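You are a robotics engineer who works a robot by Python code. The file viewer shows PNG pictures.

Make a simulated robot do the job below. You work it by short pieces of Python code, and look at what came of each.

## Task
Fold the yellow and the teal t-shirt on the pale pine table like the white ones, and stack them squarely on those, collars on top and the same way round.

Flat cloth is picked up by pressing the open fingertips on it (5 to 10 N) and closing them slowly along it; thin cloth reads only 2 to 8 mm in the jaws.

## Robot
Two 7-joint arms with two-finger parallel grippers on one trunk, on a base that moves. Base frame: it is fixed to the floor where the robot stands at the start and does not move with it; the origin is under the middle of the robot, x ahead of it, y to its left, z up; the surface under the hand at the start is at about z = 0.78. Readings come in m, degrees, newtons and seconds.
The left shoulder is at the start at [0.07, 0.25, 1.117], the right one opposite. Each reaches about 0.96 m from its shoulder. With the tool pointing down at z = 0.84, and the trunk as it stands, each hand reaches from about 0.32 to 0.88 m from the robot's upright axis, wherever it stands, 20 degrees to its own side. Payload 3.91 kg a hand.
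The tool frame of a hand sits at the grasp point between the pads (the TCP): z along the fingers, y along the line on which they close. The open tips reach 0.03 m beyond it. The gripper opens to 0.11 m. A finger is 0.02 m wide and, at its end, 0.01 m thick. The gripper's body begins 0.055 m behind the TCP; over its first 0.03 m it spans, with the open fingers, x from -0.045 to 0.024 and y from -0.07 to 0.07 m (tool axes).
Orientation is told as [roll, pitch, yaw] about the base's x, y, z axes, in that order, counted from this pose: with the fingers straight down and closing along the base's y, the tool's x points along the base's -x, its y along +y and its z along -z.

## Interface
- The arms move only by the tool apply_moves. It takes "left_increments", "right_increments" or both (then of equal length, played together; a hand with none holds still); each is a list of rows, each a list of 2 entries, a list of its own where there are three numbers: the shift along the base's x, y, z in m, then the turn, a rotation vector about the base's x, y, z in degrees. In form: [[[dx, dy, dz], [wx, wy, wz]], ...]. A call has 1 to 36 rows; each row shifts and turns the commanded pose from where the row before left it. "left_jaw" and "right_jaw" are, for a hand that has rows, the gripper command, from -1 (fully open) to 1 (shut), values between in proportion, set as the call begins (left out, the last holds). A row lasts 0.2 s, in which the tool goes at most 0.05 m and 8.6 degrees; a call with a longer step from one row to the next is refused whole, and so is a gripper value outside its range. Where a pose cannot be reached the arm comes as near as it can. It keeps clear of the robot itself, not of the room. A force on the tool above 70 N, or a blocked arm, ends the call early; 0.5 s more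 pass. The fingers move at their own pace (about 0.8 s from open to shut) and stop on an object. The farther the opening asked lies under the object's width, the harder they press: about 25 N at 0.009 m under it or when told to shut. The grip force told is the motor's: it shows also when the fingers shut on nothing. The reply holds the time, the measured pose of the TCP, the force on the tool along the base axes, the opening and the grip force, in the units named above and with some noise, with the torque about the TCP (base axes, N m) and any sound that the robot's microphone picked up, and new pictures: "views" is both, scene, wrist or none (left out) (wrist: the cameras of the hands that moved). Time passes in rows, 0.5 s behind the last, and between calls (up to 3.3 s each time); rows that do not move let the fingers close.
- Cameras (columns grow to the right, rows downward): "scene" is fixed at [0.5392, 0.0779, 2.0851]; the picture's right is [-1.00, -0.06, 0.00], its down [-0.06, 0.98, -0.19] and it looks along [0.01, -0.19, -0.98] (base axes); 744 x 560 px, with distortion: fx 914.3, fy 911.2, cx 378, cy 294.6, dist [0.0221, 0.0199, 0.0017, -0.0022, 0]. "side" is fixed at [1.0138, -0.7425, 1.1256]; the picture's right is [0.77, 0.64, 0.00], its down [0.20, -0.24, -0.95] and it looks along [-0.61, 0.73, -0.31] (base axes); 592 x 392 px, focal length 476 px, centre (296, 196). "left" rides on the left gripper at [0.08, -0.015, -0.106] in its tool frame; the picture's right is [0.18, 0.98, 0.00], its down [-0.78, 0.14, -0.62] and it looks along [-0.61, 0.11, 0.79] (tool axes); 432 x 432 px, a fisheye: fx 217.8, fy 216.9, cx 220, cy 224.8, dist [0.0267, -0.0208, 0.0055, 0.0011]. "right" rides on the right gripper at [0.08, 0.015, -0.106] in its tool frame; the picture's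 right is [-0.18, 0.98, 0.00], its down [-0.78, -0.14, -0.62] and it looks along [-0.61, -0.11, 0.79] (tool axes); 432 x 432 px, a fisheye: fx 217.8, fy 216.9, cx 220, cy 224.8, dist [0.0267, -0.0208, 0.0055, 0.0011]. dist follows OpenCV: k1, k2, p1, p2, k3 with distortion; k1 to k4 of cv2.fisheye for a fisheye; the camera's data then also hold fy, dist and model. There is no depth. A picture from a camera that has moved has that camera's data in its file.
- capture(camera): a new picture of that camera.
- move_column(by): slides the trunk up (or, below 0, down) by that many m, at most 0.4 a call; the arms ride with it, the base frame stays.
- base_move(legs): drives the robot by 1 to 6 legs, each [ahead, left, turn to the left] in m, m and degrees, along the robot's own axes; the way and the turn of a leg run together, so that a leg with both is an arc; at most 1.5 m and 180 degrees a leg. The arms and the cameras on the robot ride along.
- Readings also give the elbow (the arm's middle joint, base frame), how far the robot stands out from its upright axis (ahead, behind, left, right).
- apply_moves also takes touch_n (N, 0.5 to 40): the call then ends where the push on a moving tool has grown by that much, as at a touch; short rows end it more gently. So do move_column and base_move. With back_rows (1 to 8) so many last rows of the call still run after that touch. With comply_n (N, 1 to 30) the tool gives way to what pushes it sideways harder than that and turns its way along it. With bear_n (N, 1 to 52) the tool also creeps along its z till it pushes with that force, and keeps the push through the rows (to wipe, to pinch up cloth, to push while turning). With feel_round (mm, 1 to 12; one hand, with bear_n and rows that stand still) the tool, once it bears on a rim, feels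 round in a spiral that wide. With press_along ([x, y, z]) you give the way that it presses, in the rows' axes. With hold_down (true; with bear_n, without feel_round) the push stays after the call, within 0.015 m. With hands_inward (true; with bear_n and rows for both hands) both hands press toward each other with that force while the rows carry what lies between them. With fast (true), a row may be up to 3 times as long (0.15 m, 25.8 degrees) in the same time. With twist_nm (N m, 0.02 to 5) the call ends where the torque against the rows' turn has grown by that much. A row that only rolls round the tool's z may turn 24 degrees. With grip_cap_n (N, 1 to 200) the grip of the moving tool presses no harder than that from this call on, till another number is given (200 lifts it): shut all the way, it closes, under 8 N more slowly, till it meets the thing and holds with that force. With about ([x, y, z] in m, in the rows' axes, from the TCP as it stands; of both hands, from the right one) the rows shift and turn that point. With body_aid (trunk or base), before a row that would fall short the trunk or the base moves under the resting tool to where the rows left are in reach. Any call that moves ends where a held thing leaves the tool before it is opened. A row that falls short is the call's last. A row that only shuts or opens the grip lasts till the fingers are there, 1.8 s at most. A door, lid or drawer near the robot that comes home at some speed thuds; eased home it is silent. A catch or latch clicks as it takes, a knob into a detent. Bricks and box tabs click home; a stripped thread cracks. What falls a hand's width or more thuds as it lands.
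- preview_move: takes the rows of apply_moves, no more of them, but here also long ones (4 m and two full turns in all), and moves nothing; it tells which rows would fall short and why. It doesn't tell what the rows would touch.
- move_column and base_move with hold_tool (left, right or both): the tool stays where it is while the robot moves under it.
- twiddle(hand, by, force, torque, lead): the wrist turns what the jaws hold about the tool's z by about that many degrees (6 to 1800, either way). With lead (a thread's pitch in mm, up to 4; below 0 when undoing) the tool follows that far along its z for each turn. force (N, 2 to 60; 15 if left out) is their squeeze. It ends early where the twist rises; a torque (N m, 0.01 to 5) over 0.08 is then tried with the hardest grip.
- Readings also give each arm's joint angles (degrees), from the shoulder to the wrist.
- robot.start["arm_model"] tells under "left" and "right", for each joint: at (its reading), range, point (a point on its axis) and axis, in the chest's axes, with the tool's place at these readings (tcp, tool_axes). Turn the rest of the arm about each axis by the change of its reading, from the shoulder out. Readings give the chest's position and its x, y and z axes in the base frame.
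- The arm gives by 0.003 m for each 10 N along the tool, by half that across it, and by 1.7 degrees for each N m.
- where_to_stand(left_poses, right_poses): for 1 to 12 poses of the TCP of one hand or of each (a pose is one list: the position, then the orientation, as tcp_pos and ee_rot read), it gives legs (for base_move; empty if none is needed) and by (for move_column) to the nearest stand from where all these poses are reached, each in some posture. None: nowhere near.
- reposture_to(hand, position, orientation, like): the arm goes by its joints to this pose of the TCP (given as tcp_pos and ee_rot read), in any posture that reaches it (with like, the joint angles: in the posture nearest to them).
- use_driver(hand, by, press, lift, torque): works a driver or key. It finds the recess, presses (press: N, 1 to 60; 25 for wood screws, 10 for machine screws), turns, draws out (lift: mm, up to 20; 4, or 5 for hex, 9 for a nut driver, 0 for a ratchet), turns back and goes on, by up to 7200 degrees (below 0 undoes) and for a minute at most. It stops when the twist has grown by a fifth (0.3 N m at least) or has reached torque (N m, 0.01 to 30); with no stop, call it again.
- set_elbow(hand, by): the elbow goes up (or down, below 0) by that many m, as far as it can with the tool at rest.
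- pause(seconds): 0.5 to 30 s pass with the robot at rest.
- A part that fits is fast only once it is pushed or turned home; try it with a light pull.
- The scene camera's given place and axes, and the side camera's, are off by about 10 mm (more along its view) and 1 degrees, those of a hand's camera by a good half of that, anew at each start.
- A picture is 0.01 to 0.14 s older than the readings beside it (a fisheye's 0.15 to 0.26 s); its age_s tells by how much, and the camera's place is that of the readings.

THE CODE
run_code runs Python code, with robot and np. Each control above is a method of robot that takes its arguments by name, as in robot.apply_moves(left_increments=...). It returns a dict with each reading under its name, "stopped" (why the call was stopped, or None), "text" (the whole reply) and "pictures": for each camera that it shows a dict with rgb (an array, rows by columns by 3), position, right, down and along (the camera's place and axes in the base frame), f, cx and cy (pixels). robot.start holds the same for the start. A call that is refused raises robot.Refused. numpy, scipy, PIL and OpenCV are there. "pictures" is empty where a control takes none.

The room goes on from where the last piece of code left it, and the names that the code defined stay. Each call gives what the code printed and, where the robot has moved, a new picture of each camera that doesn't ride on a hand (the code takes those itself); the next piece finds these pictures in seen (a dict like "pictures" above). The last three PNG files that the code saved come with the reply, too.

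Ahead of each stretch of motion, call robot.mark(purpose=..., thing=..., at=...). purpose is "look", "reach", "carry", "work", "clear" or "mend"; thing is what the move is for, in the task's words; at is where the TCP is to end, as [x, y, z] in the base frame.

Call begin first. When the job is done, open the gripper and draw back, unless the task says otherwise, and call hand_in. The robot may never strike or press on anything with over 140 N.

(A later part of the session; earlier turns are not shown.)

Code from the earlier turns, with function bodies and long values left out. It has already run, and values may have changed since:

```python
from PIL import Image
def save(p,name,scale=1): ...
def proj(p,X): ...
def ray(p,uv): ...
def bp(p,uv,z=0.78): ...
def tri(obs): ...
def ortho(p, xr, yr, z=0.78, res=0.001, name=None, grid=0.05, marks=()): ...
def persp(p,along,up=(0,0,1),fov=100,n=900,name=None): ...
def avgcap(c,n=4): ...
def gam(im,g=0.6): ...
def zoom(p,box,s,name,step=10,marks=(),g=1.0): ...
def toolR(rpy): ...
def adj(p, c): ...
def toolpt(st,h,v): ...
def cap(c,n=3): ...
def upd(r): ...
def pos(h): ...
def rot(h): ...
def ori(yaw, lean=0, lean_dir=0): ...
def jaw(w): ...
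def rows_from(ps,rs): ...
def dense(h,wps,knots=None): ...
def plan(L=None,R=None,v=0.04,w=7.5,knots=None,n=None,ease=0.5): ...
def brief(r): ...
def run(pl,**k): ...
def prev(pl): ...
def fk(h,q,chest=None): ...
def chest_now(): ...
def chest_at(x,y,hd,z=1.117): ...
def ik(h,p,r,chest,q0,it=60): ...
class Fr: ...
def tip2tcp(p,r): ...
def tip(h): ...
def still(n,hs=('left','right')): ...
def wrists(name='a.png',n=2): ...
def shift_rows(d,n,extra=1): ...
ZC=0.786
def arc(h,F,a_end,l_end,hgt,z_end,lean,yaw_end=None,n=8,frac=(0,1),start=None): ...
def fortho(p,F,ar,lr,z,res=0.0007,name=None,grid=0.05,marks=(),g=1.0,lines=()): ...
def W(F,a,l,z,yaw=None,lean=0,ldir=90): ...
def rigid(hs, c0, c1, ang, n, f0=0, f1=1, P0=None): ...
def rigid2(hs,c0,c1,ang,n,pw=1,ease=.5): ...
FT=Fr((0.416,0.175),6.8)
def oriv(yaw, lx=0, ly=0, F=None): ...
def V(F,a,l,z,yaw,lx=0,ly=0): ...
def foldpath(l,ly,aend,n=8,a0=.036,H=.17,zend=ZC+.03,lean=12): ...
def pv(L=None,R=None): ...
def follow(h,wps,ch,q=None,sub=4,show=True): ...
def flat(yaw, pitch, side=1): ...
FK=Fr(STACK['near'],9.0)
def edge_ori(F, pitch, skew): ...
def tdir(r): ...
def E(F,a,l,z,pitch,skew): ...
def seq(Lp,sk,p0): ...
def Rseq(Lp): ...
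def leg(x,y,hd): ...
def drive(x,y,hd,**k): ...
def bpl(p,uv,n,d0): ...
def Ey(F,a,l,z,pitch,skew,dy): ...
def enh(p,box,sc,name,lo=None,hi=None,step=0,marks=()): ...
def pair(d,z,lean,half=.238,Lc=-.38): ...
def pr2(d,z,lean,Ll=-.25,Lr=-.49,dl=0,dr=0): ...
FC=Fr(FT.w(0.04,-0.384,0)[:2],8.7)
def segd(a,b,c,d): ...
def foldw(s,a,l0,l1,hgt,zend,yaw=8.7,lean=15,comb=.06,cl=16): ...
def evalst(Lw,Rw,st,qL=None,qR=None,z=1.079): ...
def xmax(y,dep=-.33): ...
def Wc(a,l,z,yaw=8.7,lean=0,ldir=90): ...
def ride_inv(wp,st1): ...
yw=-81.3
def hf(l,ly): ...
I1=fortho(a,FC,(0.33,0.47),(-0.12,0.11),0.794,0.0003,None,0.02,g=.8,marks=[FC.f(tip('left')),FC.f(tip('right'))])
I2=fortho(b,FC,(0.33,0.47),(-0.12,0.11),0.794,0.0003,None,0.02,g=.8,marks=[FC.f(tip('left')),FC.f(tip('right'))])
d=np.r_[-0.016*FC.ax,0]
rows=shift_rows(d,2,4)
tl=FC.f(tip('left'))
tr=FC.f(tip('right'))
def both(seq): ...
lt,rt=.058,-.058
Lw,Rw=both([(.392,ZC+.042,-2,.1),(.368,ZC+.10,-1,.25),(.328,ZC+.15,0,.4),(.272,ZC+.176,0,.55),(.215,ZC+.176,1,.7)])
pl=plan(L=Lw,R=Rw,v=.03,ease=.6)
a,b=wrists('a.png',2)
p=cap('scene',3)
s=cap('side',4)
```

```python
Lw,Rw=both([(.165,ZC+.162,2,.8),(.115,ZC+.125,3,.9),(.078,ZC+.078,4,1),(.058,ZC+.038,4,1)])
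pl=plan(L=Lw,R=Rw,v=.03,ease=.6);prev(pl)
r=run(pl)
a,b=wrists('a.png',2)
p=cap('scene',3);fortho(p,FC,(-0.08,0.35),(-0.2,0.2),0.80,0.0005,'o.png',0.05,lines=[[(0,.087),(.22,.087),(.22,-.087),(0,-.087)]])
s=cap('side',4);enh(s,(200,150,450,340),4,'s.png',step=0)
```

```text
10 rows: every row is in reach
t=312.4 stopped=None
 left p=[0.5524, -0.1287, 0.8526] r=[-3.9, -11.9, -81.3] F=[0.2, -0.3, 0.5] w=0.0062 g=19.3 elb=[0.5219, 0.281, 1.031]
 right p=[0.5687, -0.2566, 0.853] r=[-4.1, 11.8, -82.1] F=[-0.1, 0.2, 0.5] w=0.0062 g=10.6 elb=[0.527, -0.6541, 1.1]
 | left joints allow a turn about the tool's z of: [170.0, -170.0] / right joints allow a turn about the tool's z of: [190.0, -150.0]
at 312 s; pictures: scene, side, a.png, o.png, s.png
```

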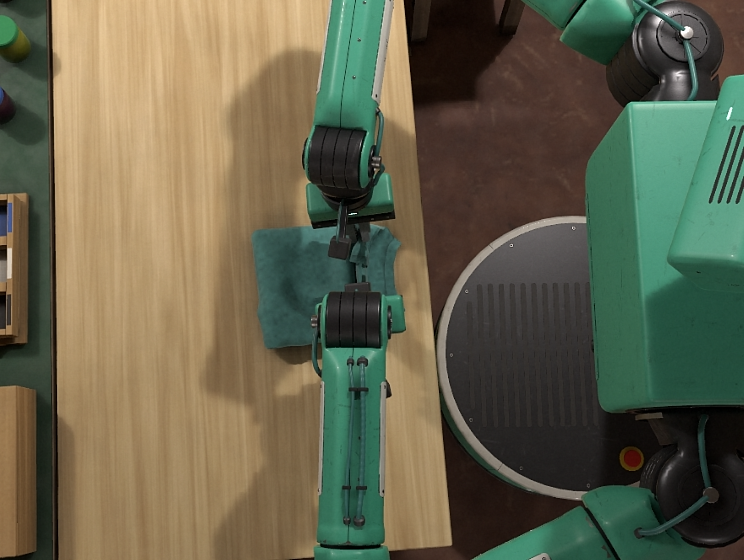

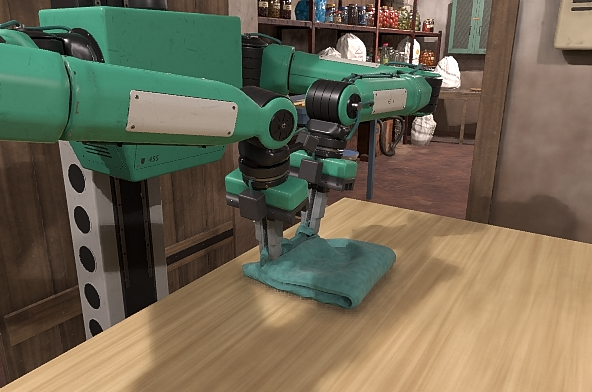

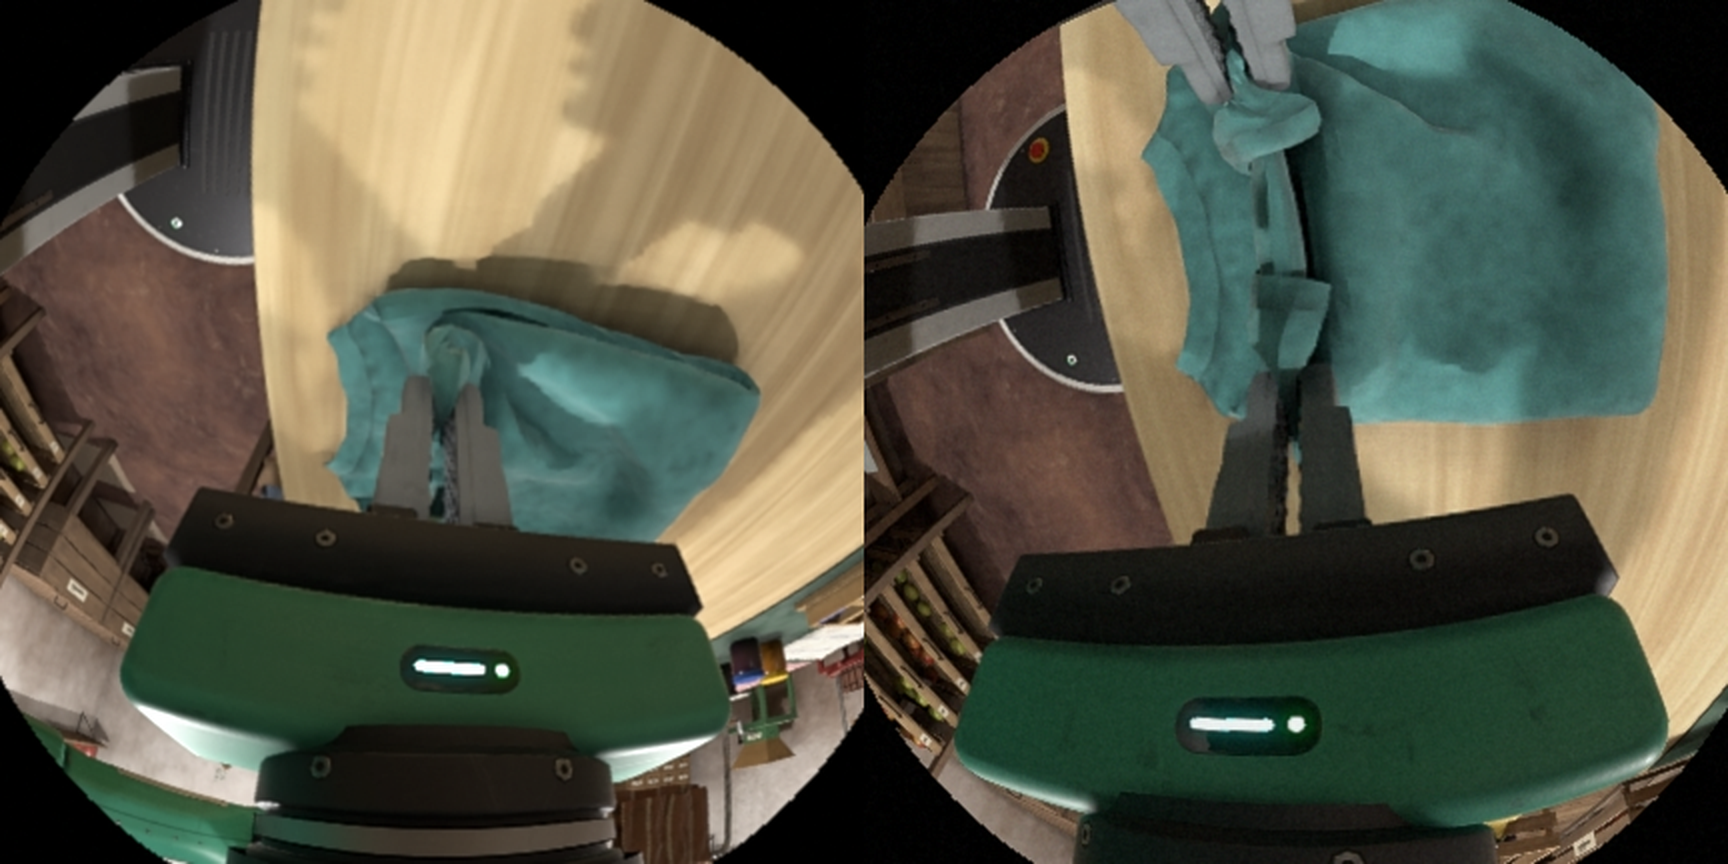

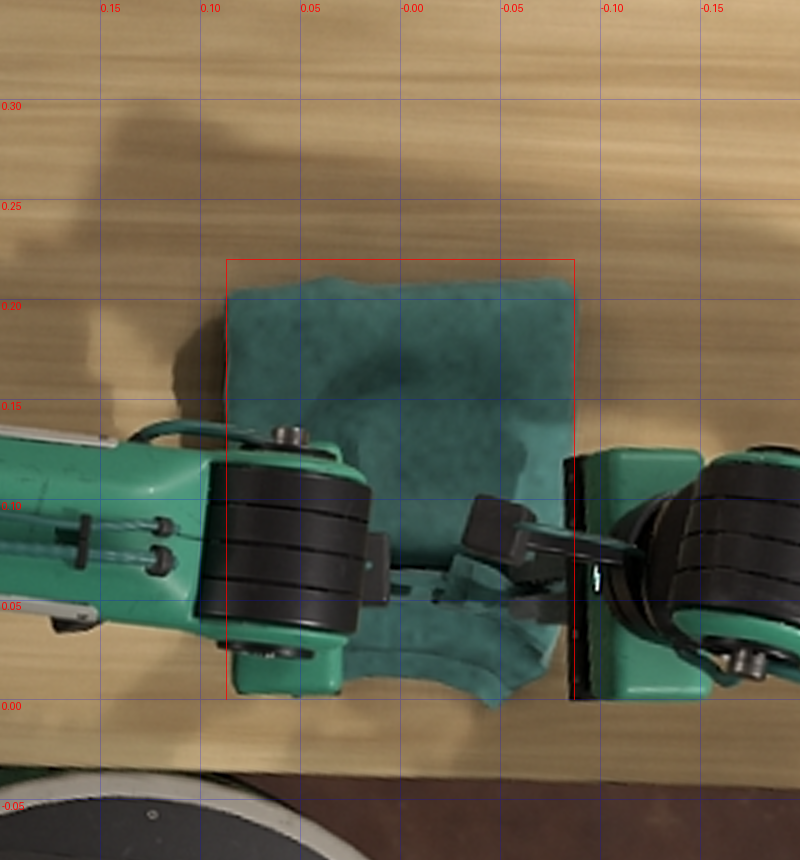

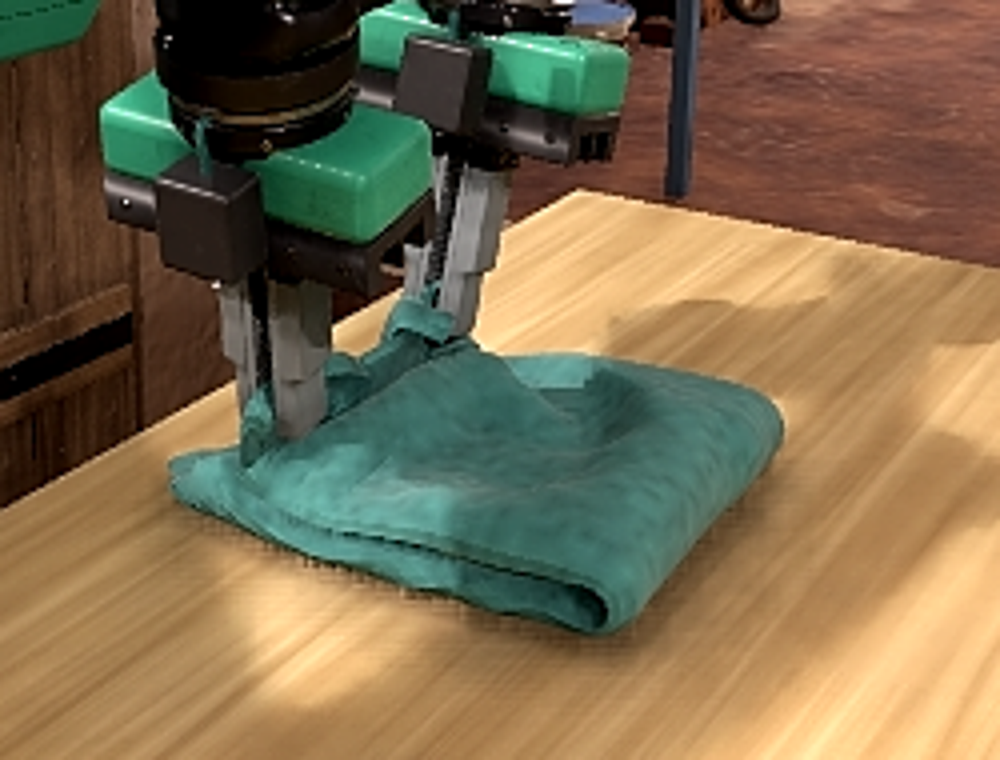

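```python
Lc,Rc=both([(.061,ZC+.036,15,1),(.0,ZC+.034,20,1),(-.006,ZC+.064,18,1)])
Lc+=[V(FC,.05,.15,ZC+.125,yw,6,6),(np.array([.66,.07,.98]),ori(-80))]
Rc+=[V(FC,.065,-.035,ZC+.095,yw,6,-6),V(FC,.135,0,ZC+.075,yw,0,0)]
pl=plan(L=Lc,R=Rc,knots=[0,1.4,3.7,4.8,7.6,10.6],v=.042,w=8.3,ease=.2);prev(pl)
robot.mark(purpose='clear',thing='teal t-shirt (let go and stroke the hem flat)',at=Rc[2][0].round(3).tolist())
r=run(pl,left_jaw=jaw(.042),right_jaw=jaw(.042),grip_cap_n=200)
a,b=wrists('a.png',2)
p=cap('scene',3);fortho(p,FC,(-0.08,0.35),(-0.2,0.2),0.805,0.0005,'o.png',0.05,lines=[[(0,.087),(.22,.087),(.22,-.087),(0,-.087)]])
s=cap('side',4);enh(s,(200,150,450,340),4,'s.png',step=0)
```

```text
15 rows: every row is in reach
t=316.6 stopped=None
 left p=[0.6604, 0.0702, 0.9802] r=[-0.3, -0.2, -80.0] F=[0.3, -0.4, 0.4] w=0.0425 g=0.1 elb=[0.4529, 0.373, 1.1081]
 right p=[0.6359, -0.1812, 0.8903] r=[0.2, -0.1, -81.1] F=[-0.3, 0.1, 0.5] w=0.0421 g=0.0 elb=[0.581, -0.5441, 1.146]
 | left joints allow a turn about the tool's z of: [150.0, -190.0] / right joints allow a turn about the tool's z of: [190.0, -150.0]
at 317 s; pictures: scene, side, a.png, o.png, s.png
```

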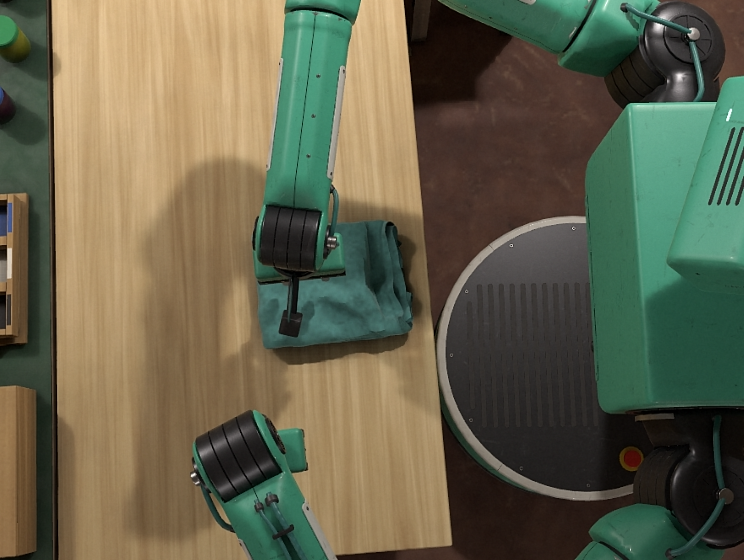

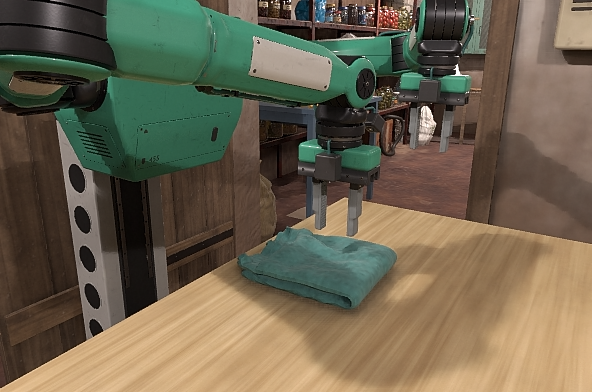

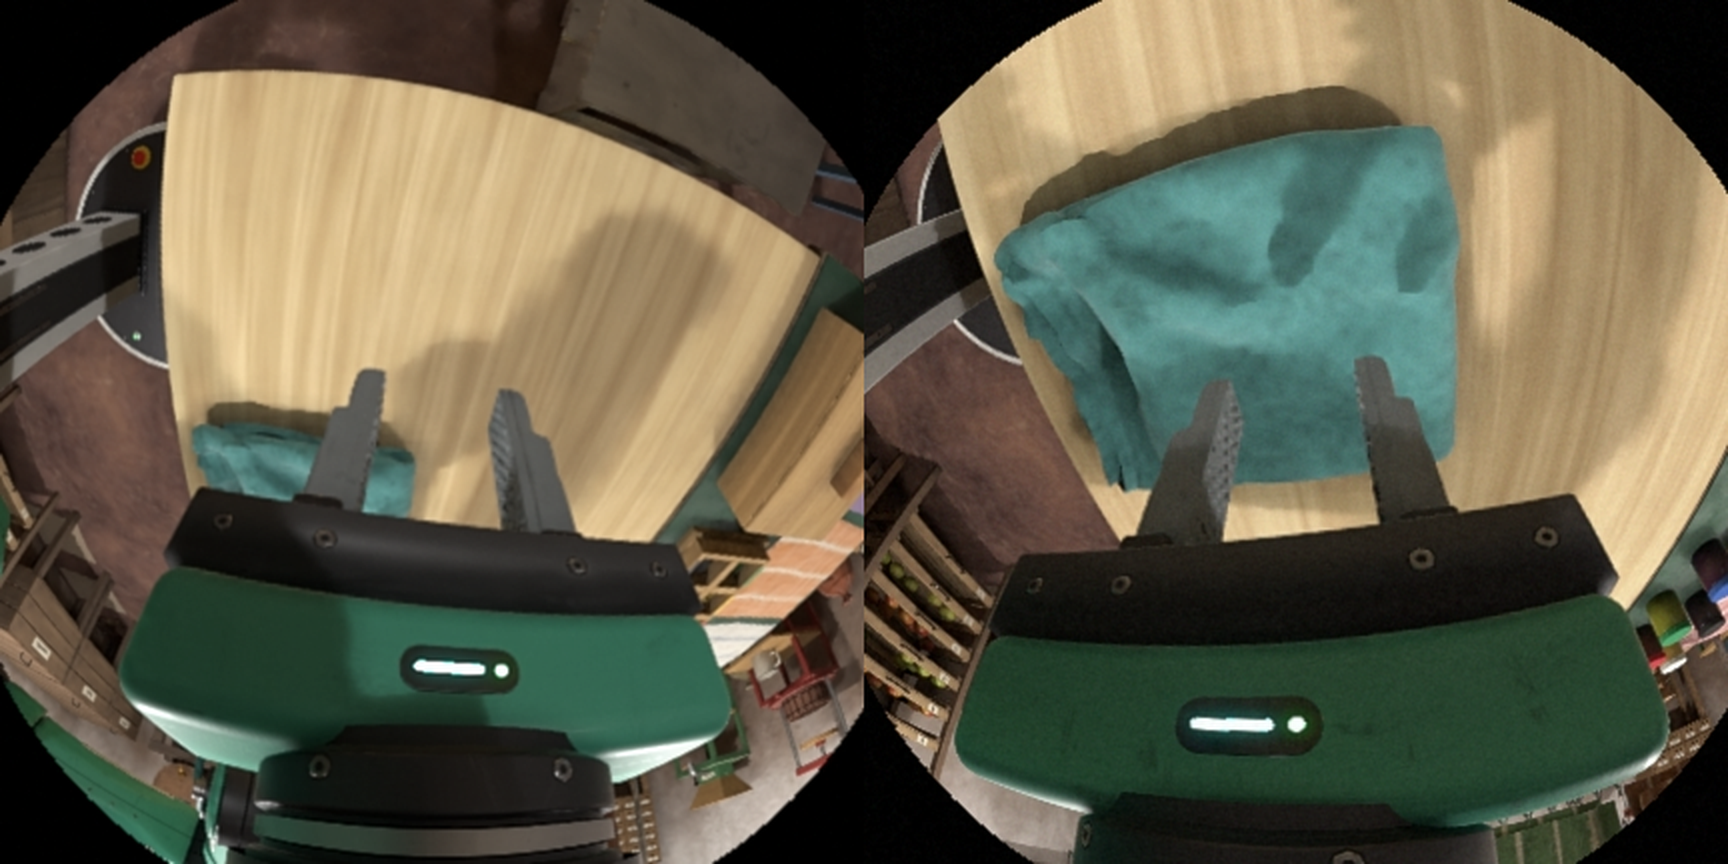

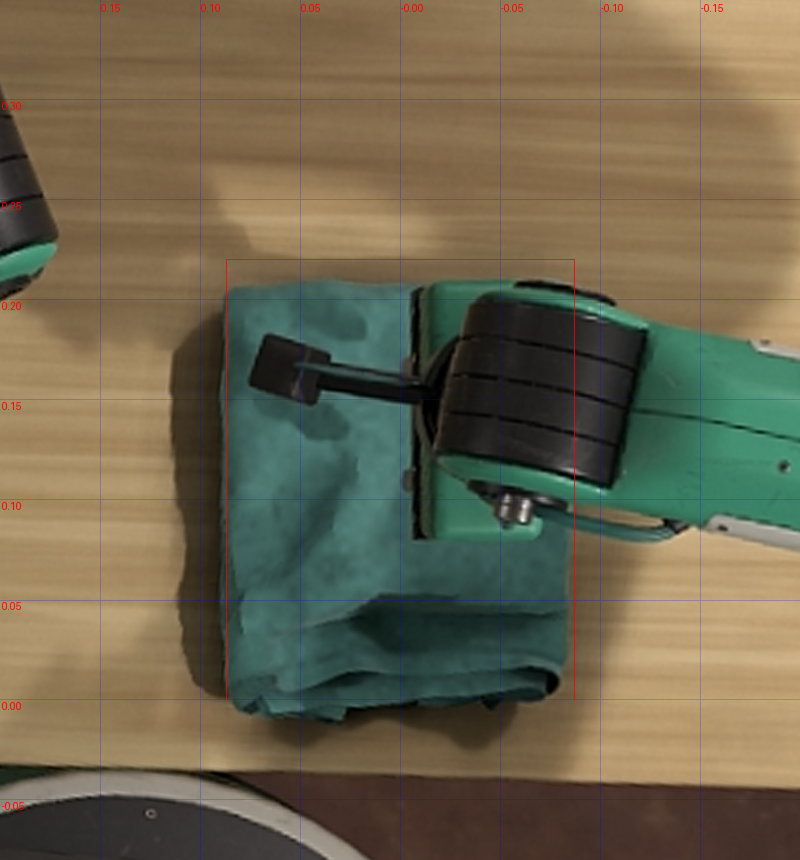

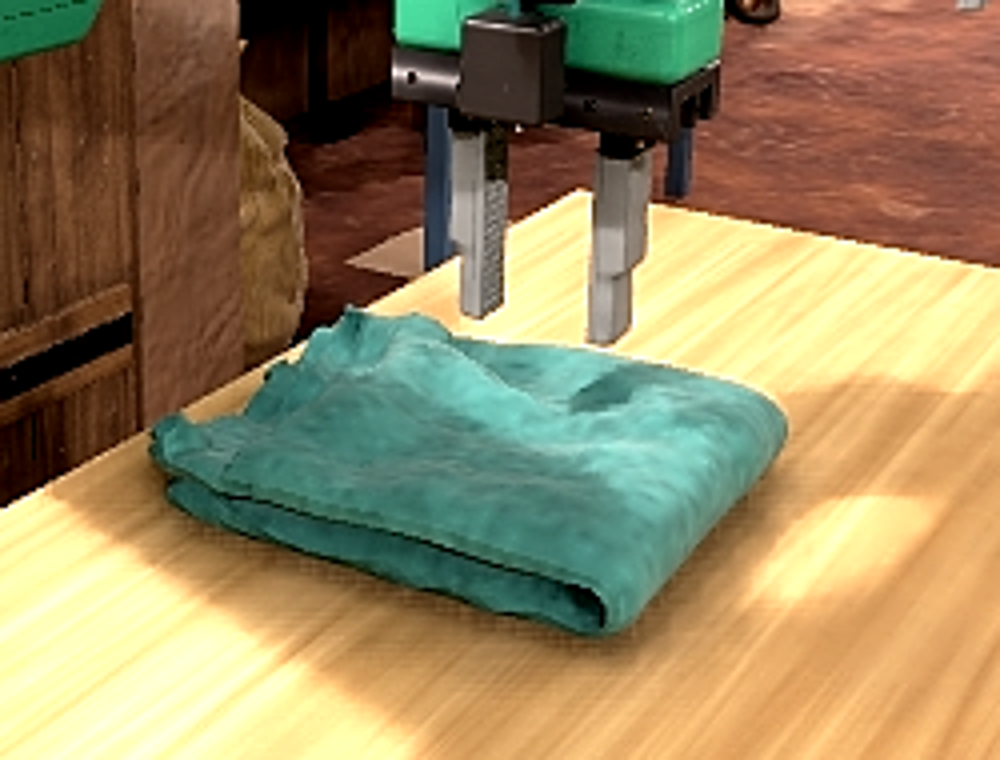

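```python
Rw=[V(FC,.135,0,ZC+.05,yw),V(FC,.135,0,ZC+.02,yw)]
robot.mark(purpose='reach',thing='teal t-shirt (press on the packet)',at=Rw[-1][0].round(3).tolist())
r=run(plan(R=Rw,v=.016,ease=.7),right_jaw=jaw(.08))
r=run(still(7,['right']),bear_n=5)
print(FT.f(pos('right')),tip('right')[2])
z=pos('right')[2]
Rw=[(FT.w(.172,-.52,z),ori(-82)),(FT.w(.155,-.645,z),ori(-82.8)),(FT.w(.122,-.705,z),ori(-83.2)),(FT.w(.082,-.716,z),ori(-83.2))]
pl=plan(R=Rw,v=.03,w=7,ease=.4);prev(pl)
follow('right',[(pos('right'),rot('right'))]+Rw,chest_now())
a,b=wrists('a.png',2)
s=cap('side',4);enh(s,(200,150,450,340),4,'s.png',step=0)
```

```text
t=318.0 stopped=None
 left p=[0.6604, 0.0703, 0.9801] r=[-0.3, -0.3, -79.9] F=[0.1, -0.2, 0.5] w=0.0425 g=0.1 elb=[0.4529, 0.373, 1.1081]
 right p=[0.6335, -0.1807, 0.8364] r=[0.1, -0.2, -81.1] F=[0.1, 0.3, 0.9] w=0.08 g=0.0 elb=[0.586, -0.539, 1.1159]
 | right joints allow a turn about the tool's z of: [180.0, -150.0]
t=320.0 stopped=None
 left p=[0.6603, 0.0703, 0.9801] r=[-0.3, -0.3, -79.9] F=[0.5, -0.5, 0.4] w=0.0425 g=0.0 elb=[0.4529, 0.3729, 1.107]
 right p=[0.6342, -0.1806, 0.8307] r=[0.1, -0.1, -81.1] F=[-0.3, 0.3, 1.5] w=0.08 g=0.0 elb=[0.587, -0.538, 1.112]
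 | right joints allow a turn about the tool's z of: [180.0, -150.0]
[ 0.17456062 -0.37893428] 0.8007000913851331
16 rows: every row is in reach
   right [ 0.634 -0.181  0.831] e=0.000 [  96.   24. -106.  107.  -89.   76.  -13.] elb [ 0.59 -0.54  1.11] wr [ 0.63 -0.18  1.02]
   right [ 0.648 -0.321  0.831] e=0.000 [  97.   44. -109.  114.  -91.   76.  -25.] elb [ 0.52 -0.66  1.11] wr [ 0.65 -0.32  1.02]
   right [ 0.646 -0.447  0.831] e=0.000 [  99.   61. -111.  116.  -91.   76.  -40.] elb [ 0.44 -0.74  1.11] wr [ 0.65 -0.45  1.02]
   right [ 0.621 -0.511  0.831] e=0.000 [ 101.   71. -112.  118.  -93.   78.  -47.] elb [ 0.37 -0.78  1.1 ] wr [ 0.62 -0.51  1.02]
   right [ 0.582 -0.526  0.831] e=0.000 [ 101.   78. -113.  124.  -95.   79.  -47.] elb [ 0.33 -0.79  1.09] wr [ 0.58 -0.53  1.02]
at 320 s; pictures: scene, side, a.png, s.png
```

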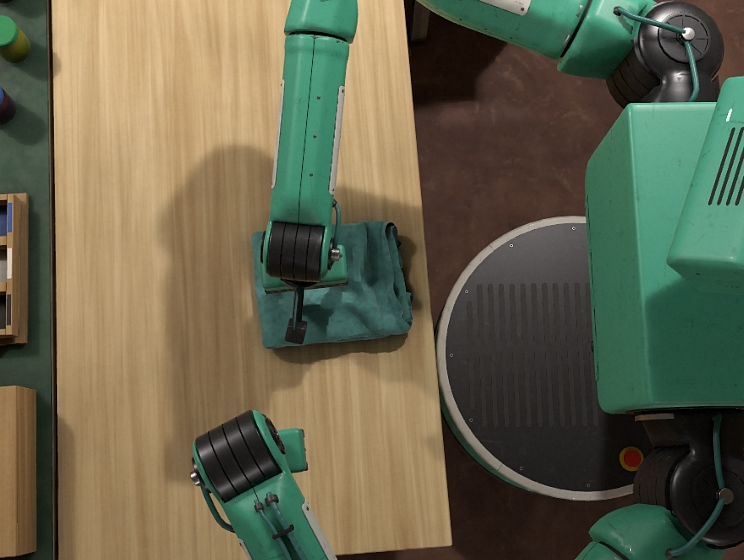

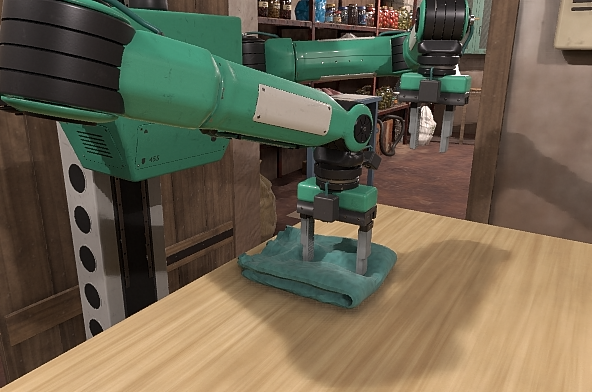

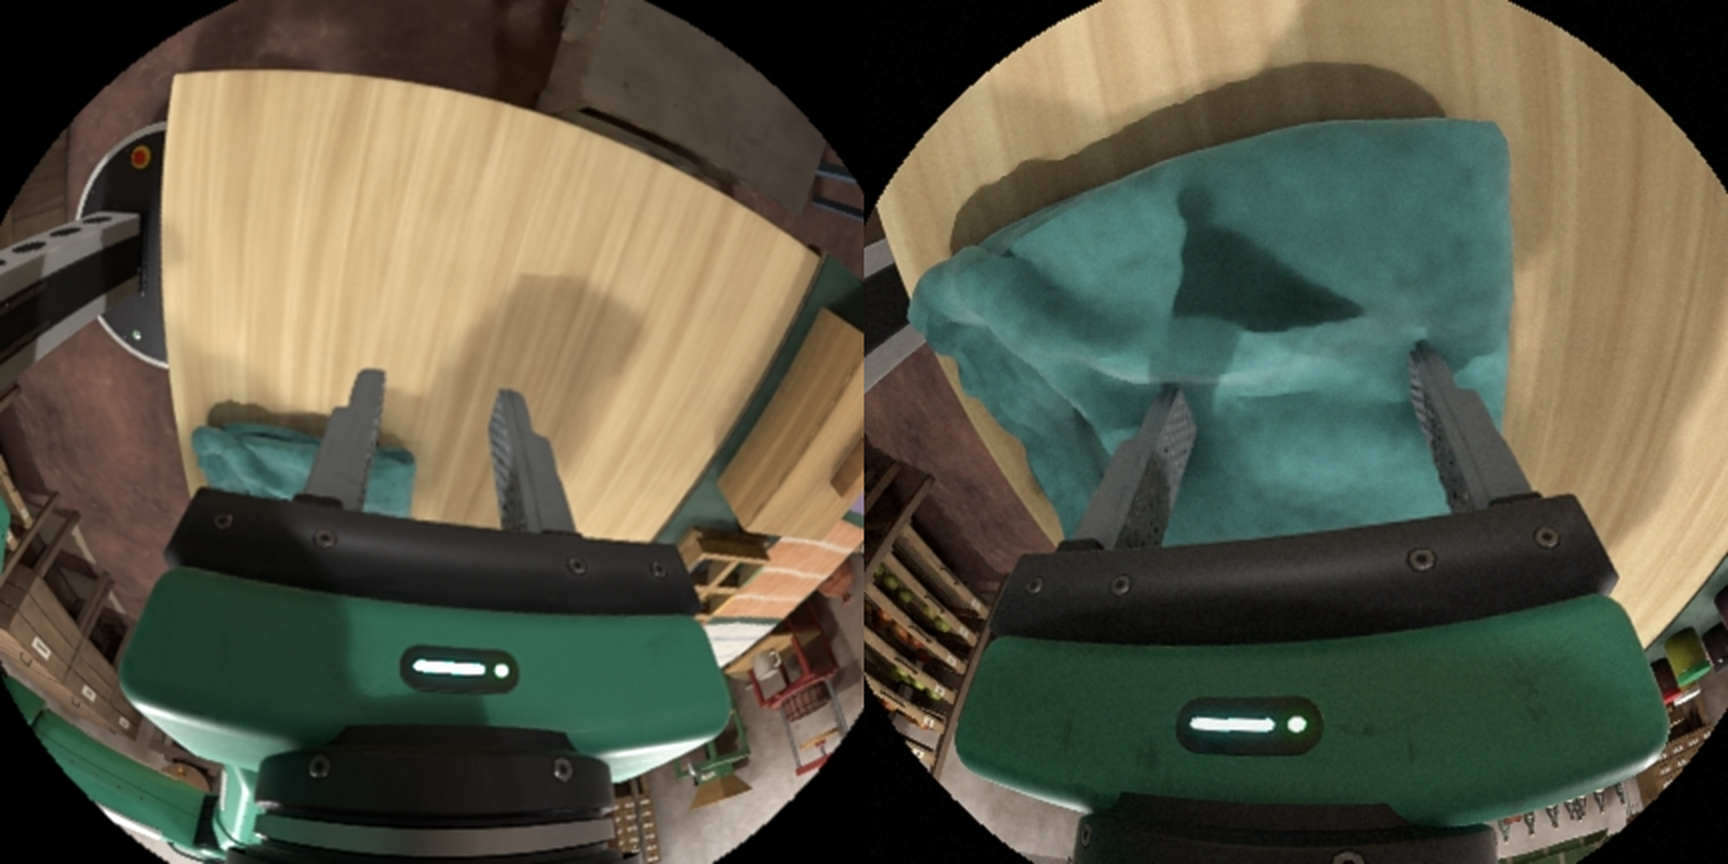

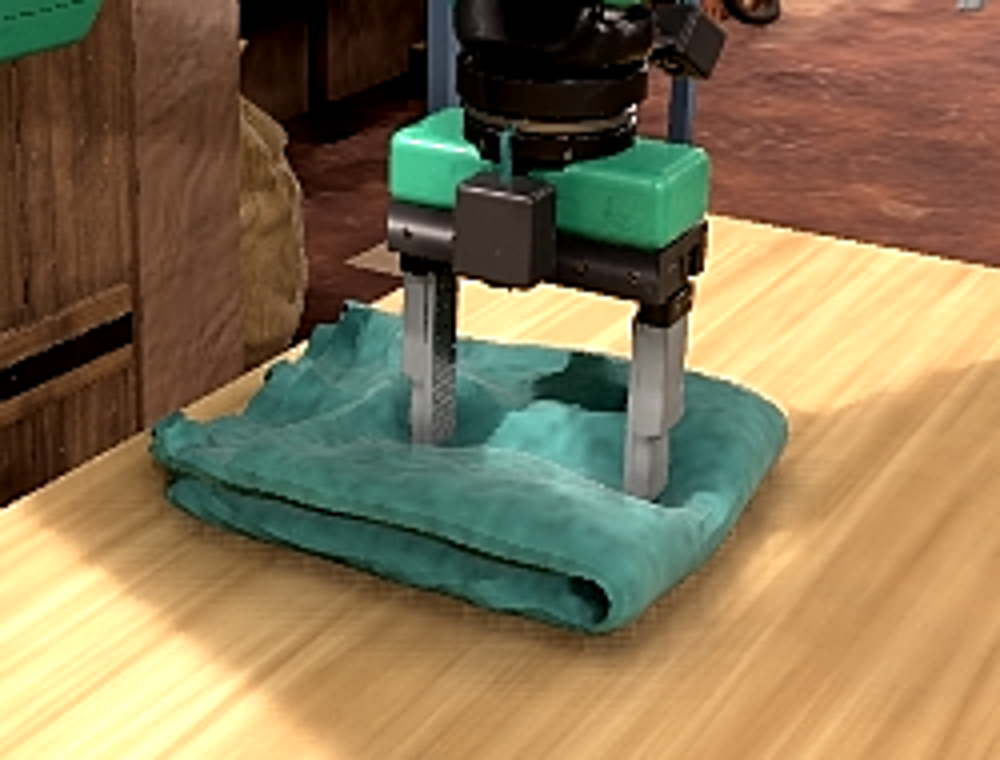

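```python
t=FC.f(tip('right'))
r=run(plan(R=[V(FC,t[0],t[1],tip('right')[2]-.002,yw,4,0)],n=5),bear_n=5)
if r['right_wrist_force'][2]<3.5: r=run(still(4,['right']),bear_n=5)
zt=tip('right')[2];print(zt,FT.f(tip('right')))
Rw=[V(FT,.172,-.52,zt,-82,4,0),V(FT,.155,-.645,zt,-82.8,4,0),V(FT,.122,-.705,zt,-83.2,4,0),V(FT,.083,-.716,zt,-83.2,4,0)]
pl=plan(R=Rw,v=.03,w=7,ease=.4);prev(pl)
if r['right_wrist_force'][2]>=3.5:
    robot.mark(purpose='carry',thing='teal t-shirt (slide the packet to the table edge)',at=Rw[-1][0].round(3).tolist())
    r=run(pl,bear_n=5)
a,b=wrists('a.png',2)
p=cap('scene',3);fortho(p,FT,(-.12,.3),(-.85,-.45),ZC+.015,0.0005,'o.png',0.05)
s=cap('side',4);enh(s,(0,150,400,392),3,'s.png',step=0)
```

```text
t=321.5 stopped=None
 left p=[0.6603, 0.0703, 0.9802] r=[-0.3, -0.3, -79.9] F=[0.0, -0.4, 0.3] w=0.0425 g=0.0 elb=[0.453, 0.373, 1.108]
 right p=[0.636, -0.1806, 0.8265] r=[-3.9, 0.1, -81.5] F=[0.1, 0.2, 2.5] w=0.08 g=0.1 elb=[0.5879, -0.536, 1.105]
 | right joints allow a turn about the tool's z of: [190.0, -150.0]
t=322.5 stopped=None
 left p=[0.6602, 0.0704, 0.9802] r=[-0.3, -0.3, -79.9] F=[-0.1, -0.4, 0.3] w=0.0425 g=0.0 elb=[0.4533, 0.3731, 1.1067]
 right p=[0.6361, -0.1808, 0.8251] r=[-3.8, 0.1, -81.5] F=[-0.4, 0.5, 4.3] w=0.08 g=0.1 elb=[0.5879, -0.536, 1.105]
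 | right joints allow a turn about the tool's z of: [190.0, -150.0]
0.7951660015433831 [ 0.17443468 -0.3793646 ]
16 rows: every row is in reach
t=326.8 stopped=None
 left p=[0.66, 0.0688, 0.9806] r=[-0.3, -0.2, -79.9] F=[-0.1, -0.2, 0.5] w=0.0425 g=0.0 elb=[0.4539, 0.3731, 1.1069]
 right p=[0.5853, -0.5266, 0.8247] r=[-4.1, 0.1, -83.1] F=[1.1, 0.7, 3.1] w=0.0803 g=0.2 elb=[0.3459, -0.7902, 1.085]
 | right joints allow a turn about the tool's z of: [220.0, -120.0]
at 327 s; pictures: scene, side, a.png, o.png, s.png
```

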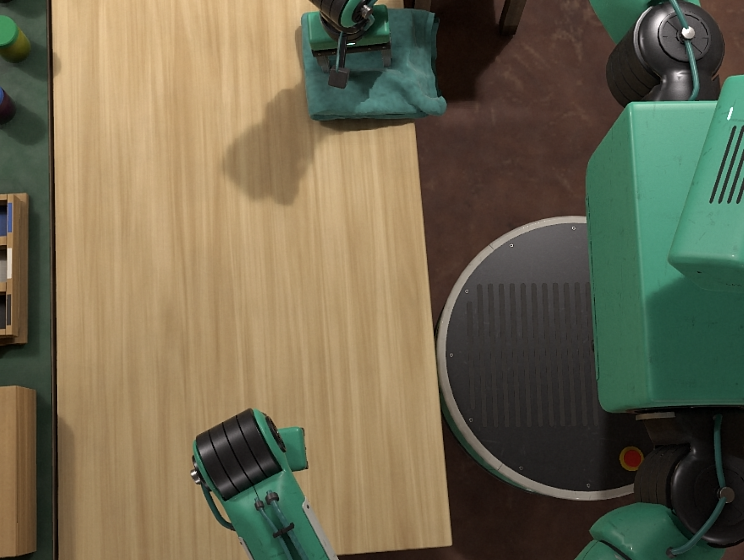

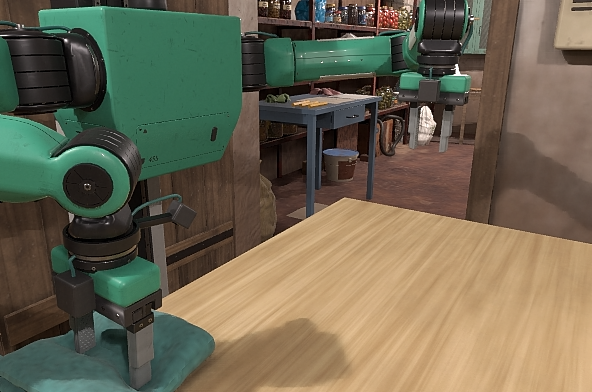

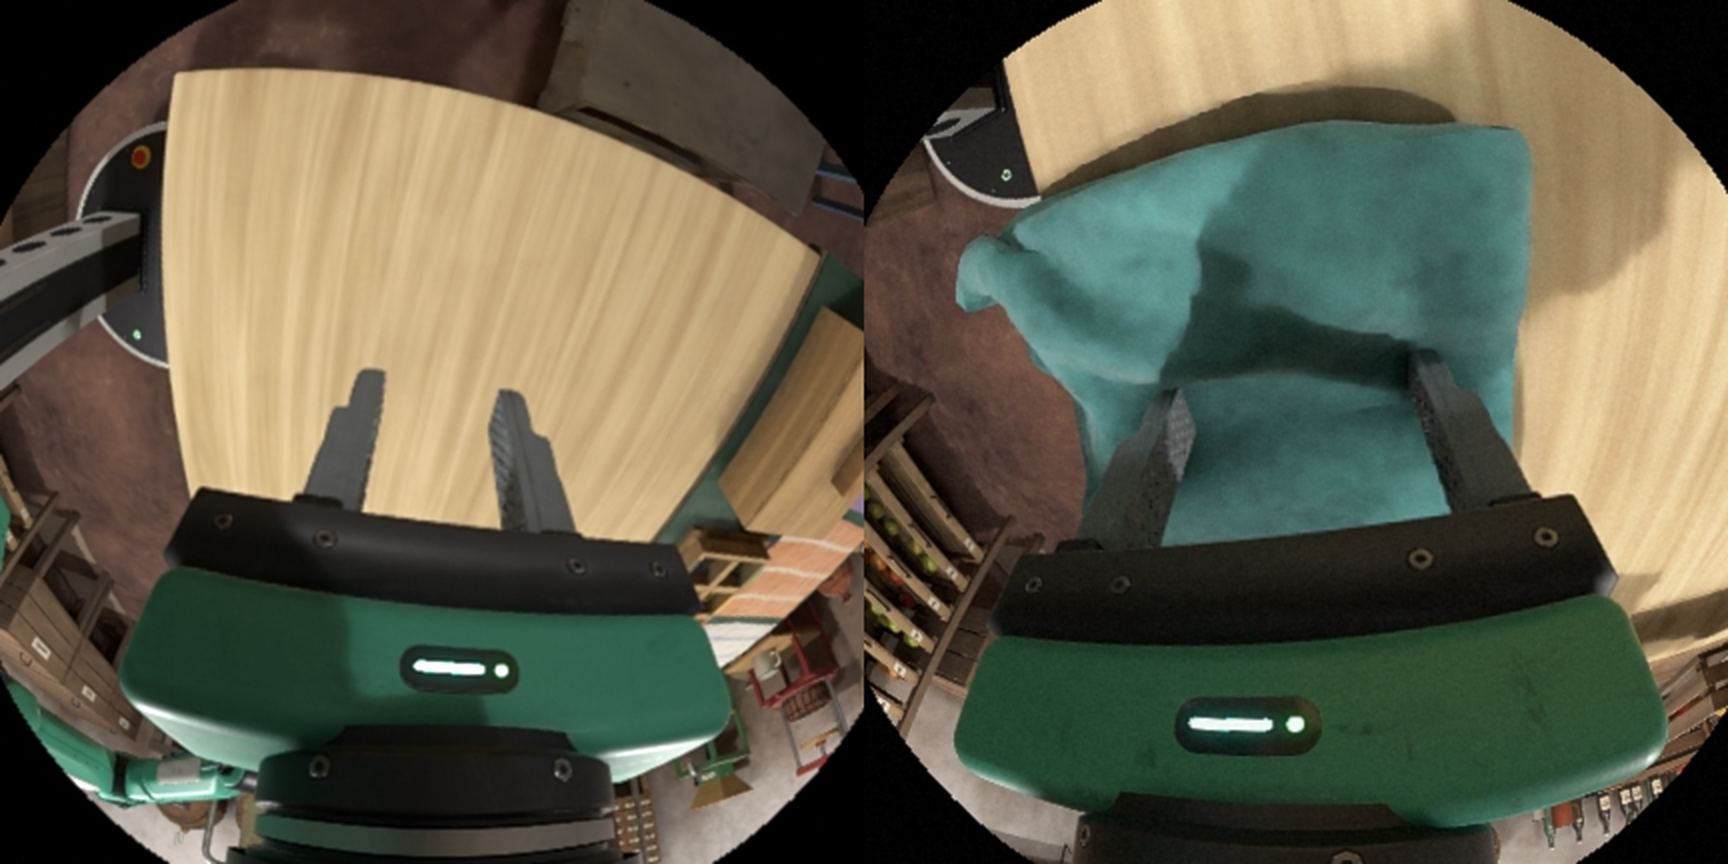

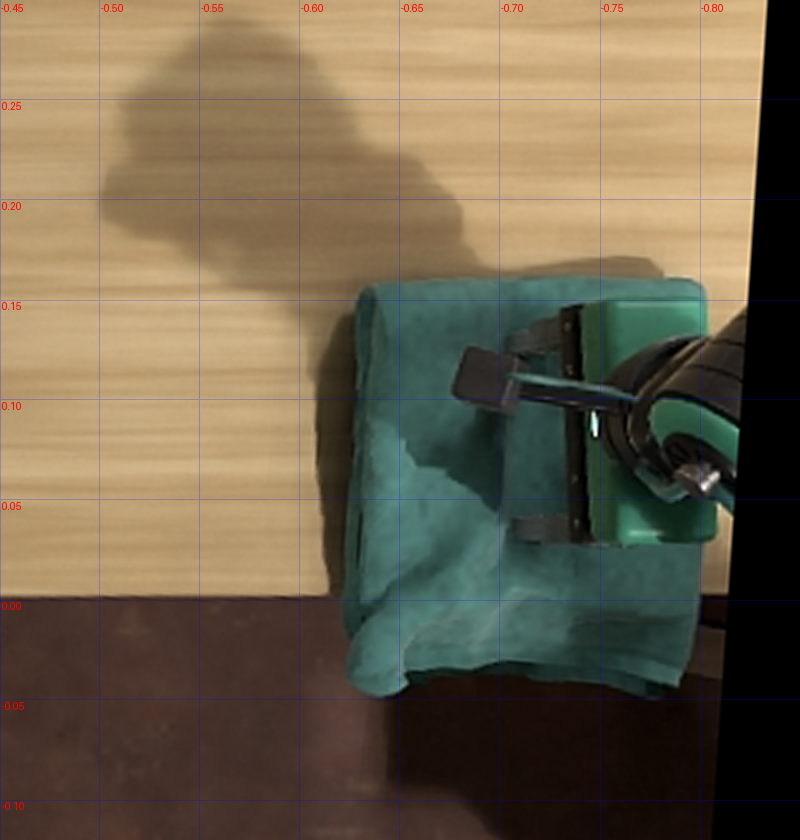

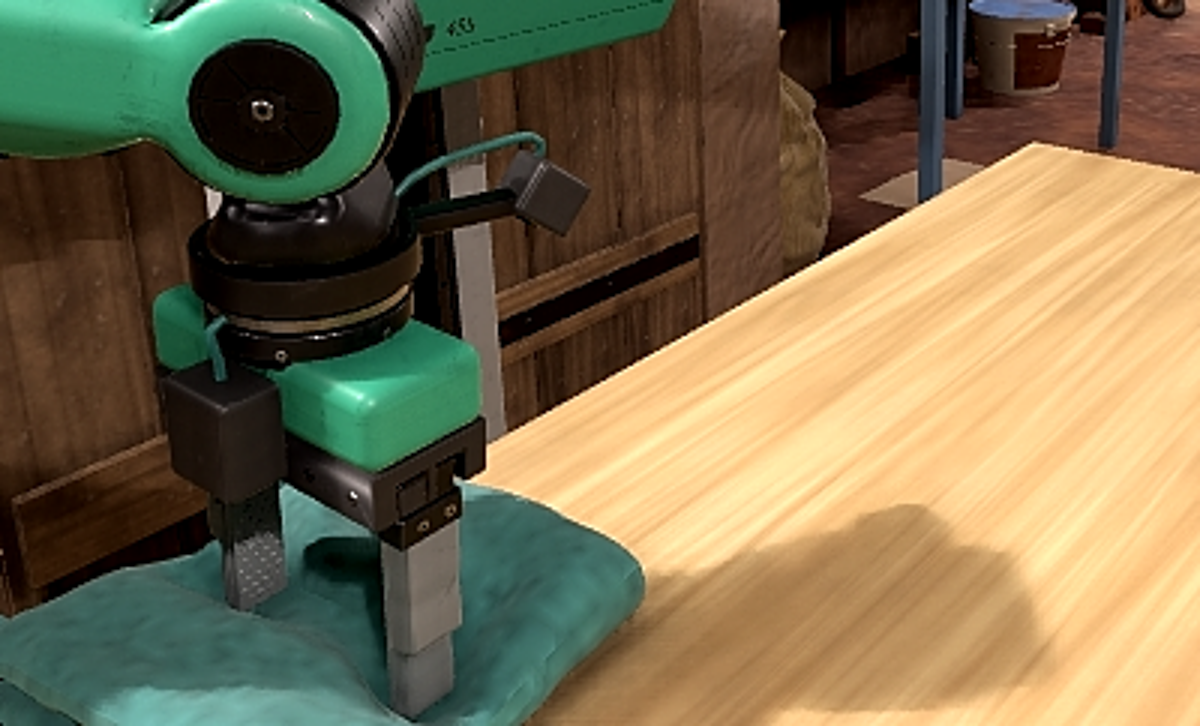

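```python
Lp,sk,p0=-.714,35,22
st2=(.03,-.33,-10)
Rp=ride_inv((np.array([.37,-.715,1.02]),ori(-60)),st2);print(Rp[0])
seqL=[(np.array([.607,-.224,.98]),ori(-93.5)),E(FT,.08,Lp+.17,.95,72,sk*.8),E(FT,.0,Lp+.07,.92,50,sk),E(FT,-.058,Lp+.04,.85,p0+8,sk),E(FT,-.064,Lp+.04,.80,p0,sk),E(FT,-.055,Lp+.033,.783,p0,sk),E(FT,-.009,Lp,.782,p0,sk),E(FT,.005,Lp,.835,38,sk),E(FT,.05,Lp,.90,62,sk),E(FT,.10,Lp,.97,82,sk),E(FT,.11,Lp-.02,1.06,90,sk)]
lay=[Ey(FK,.0,0,1.07,90,sk,4),Ey(FK,-.012,0,1.04,90,sk,4),Ey(FK,.03,0,1.01,102,sk,3),Ey(FK,.08,0,.98,115,sk,2),Ey(FK,.125,0,.945,126,sk,1),Ey(FK,.16,0,.885,138,sk,0),Ey(FK,.235,.03,.90,138,sk,0)]
for z in (1.08,1.117):
    print('chest',z)
    q=follow('left',seqL,chest_at(*st2,z=z))
    follow('left',lay,chest_at(.15,-.38,-28,z=z),q=q)
```

```text
[ 0.54488224 -0.462791    1.02      ]
chest 1.08
   left [ 0.607 -0.224  0.98 ] e=0.000 [  94.   45.  -82.  106.   96. -100.  -21.] elb [0.48 0.12 1.11] wr [ 0.61 -0.22  1.17]
   left [ 0.55  -0.343  0.975] e=0.000 [ 87.  42. -77. 125.  73. -75.   6.] elb [0.49 0.1  1.07] wr [ 0.49 -0.26  1.13]
   left [ 0.475 -0.449  0.939] e=0.000 [ 84.  23. -90. 133.  35. -83.  26.] elb [ 0.53 -0.02  1.05] wr [ 0.36 -0.35  1.06]
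   left [ 0.415 -0.487  0.862] e=0.000 [  79.    6. -109.  131.    5. -101.   32.] elb [ 0.53 -0.14  1.  ] wr [ 0.27 -0.39  0.94]
   left [ 0.408 -0.487  0.809] e=0.000 [  75.    2. -120.  126.   -7. -105.   34.] elb [ 0.52 -0.16  0.97] wr [ 0.25 -0.4   0.87]
   left [ 0.417 -0.493  0.792] e=0.000 [  75.    2. -121.  123.   -8. -102.   35.] elb [ 0.52 -0.16  0.97] wr [ 0.26 -0.4   0.85]
   left [ 0.467 -0.521  0.791] e=0.000 [  77.    3. -119.  116.   -5.  -93.   35.] elb [ 0.52 -0.16  0.98] wr [ 0.31 -0.43  0.85]
   left [ 0.484 -0.519  0.85 ] e=0.000 [  82.   10. -106.  121.   14.  -83.   33.] elb [ 0.53 -0.11  1.02] wr [ 0.35 -0.42  0.95]
   left [ 0.537 -0.512  0.922] e=0.000 [ 88.  19. -92. 115.  49. -67.  23.] elb [ 0.54 -0.05  1.07] wr [ 0.45 -0.41  1.06]
   left [ 0.594 -0.505  0.994] e=0.000 [ 91.  21. -82. 100.  82. -64.   5.] elb [ 0.53 -0.03  1.09] wr [ 0.56 -0.4   1.15]
   left [ 0.61  -0.524  1.085] e=0.000 [ 97.  17. -75.  88.  96. -72.  -0.] elb [ 0.53 -0.07  1.13] wr [ 0.6  -0.42  1.24]
   left [ 0.571 -0.783  1.095] e=0.000 [105.   8. -83.  93.  84. -71.  40.] elb [ 0.68 -0.34  1.19] wr [ 0.55 -0.68  1.25]
   left [ 0.559 -0.785  1.065] e=0.000 [103.   7. -84.  95.  81. -69.  43.] elb [ 0.68 -0.34  1.18] wr [ 0.53 -0.68  1.22]
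   left [ 0.606 -0.777  1.034] e=0.000 [ 96.  13. -82.  92.  87. -64.  35.] elb [ 0.71 -0.31  1.12] wr [ 0.61 -0.66  1.19]
   left [ 0.66  -0.768  1.002] e=0.000 [ 87.  17. -77.  84.  98. -61.  22.] elb [ 0.71 -0.29  1.07] wr [ 0.7  -0.65  1.14]
   left [ 0.709 -0.76   0.965] e=0.000 [ 80.  17. -73.  74. 108. -63.   9.] elb [ 0.71 -0.28  1.02] wr [ 0.78 -0.64  1.09]
   left [ 0.748 -0.755  0.901] e=0.000 [ 73.  15. -68.  61. 117. -68.  -3.] elb [ 0.7  -0.29  0.97] wr [ 0.85 -0.63  1.01]
   left [ 0.817 -0.713  0.916] e=0.000 [ 75.  16. -66.  51. 120. -76. -11.] elb [ 0.7  -0.28  0.99] wr [ 0.91 -0.59  1.02]
chest 1.117
   left [ 0.607 -0.224  0.98 ] e=0.000 [ 91.  45. -84. 107.  93. -97. -21.] elb [0.48 0.12 1.13] wr [ 0.61 -0.22  1.17]
   left [ 0.55  -0.343  0.975] e=0.000 [ 83.  43. -80. 126.  68. -72.   7.] elb [0.48 0.11 1.09] wr [ 0.49 -0.26  1.13]
   left [ 0.475 -0.449  0.939] e=0.000 [ 79.  23. -92. 133.  28. -83.  25.] elb [ 0.53 -0.02  1.05] wr [ 0.36 -0.35  1.06]
   left [ 0.415 -0.487  0.862] e=0.000 [  72.    8. -111.  128.   -2.  -99.   30.] elb [ 0.52 -0.12  0.99] wr [ 0.27 -0.39  0.94]
   left [ 0.408 -0.487  0.809] e=0.000 [  69.    4. -121.  122.  -14. -102.   32.] elb [ 0.51 -0.14  0.97] wr [ 0.25 -0.4   0.87]
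   left [ 0.417 -0.493  0.792] e=0.000 [  68.    4. -122.  119.  -14. -100.   33.] elb [ 0.5  -0.14  0.96] wr [ 0.26 -0.4   0.85]
   left [ 0.467 -0.521  0.791] e=0.000 [  71.    5. -119.  112.  -11.  -91.   33.] elb [ 0.51 -0.15  0.98] wr [ 0.31 -0.43  0.85]
   left [ 0.484 -0.519  0.85 ] e=0.000 [  76.   11. -107.  119.    8.  -83.   31.] elb [ 0.53 -0.11  1.02] wr [ 0.35 -0.42  0.95]
   left [ 0.537 -0.512  0.922] e=0.000 [ 83.  19. -92. 115.  43. -67.  23.] elb [ 0.53 -0.05  1.07] wr [ 0.45 -0.41  1.06]
   left [ 0.594 -0.505  0.994] e=0.000 [ 87.  22. -82. 101.  78. -63.   5.] elb [ 0.53 -0.03  1.1 ] wr [ 0.56 -0.4   1.15]
   left [ 0.61  -0.524  1.085] e=0.000 [ 93.  17. -76.  90.  93. -70.   0.] elb [ 0.54 -0.06  1.14] wr [ 0.6  -0.42  1.24]
   left [ 0.571 -0.783  1.095] e=0.000 [ 99.   8. -81.  95.  78. -73.  41.] elb [ 0.69 -0.34  1.18] wr [ 0.55 -0.68  1.25]
   left [ 0.559 -0.785  1.065] e=0.000 [ 97.   7. -83.  97.  75. -71.  44.] elb [ 0.69 -0.35  1.17] wr [ 0.53 -0.68  1.22]
   left [ 0.606 -0.777  1.034] e=0.000 [ 90.  13. -80.  93.  82. -65.  35.] elb [ 0.71 -0.31  1.12] wr [ 0.61 -0.66  1.19]
   left [ 0.66  -0.768  1.002] e=0.000 [ 82.  17. -75.  85.  93. -62.  22.] elb [ 0.71 -0.29  1.07] wr [ 0.7  -0.65  1.14]
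   left [ 0.709 -0.76   0.965] e=0.000 [ 75.  17. -70.  74. 104. -63.   8.] elb [ 0.71 -0.28  1.03] wr [ 0.78 -0.64  1.09]
   left [ 0.748 -0.755  0.901] e=0.000 [ 69.  14. -66.  59. 114. -68.  -6.] elb [ 0.69 -0.29  0.98] wr [ 0.85 -0.63  1.01]
   left [ 0.817 -0.713  0.916] e=0.000 [ 72.  15. -63.  49. 117. -76. -13.] elb [ 0.7  -0.29  1.  ] wr [ 0.91 -0.59  1.02]
at 327 s; pictures: none, as the robot has not moved
```

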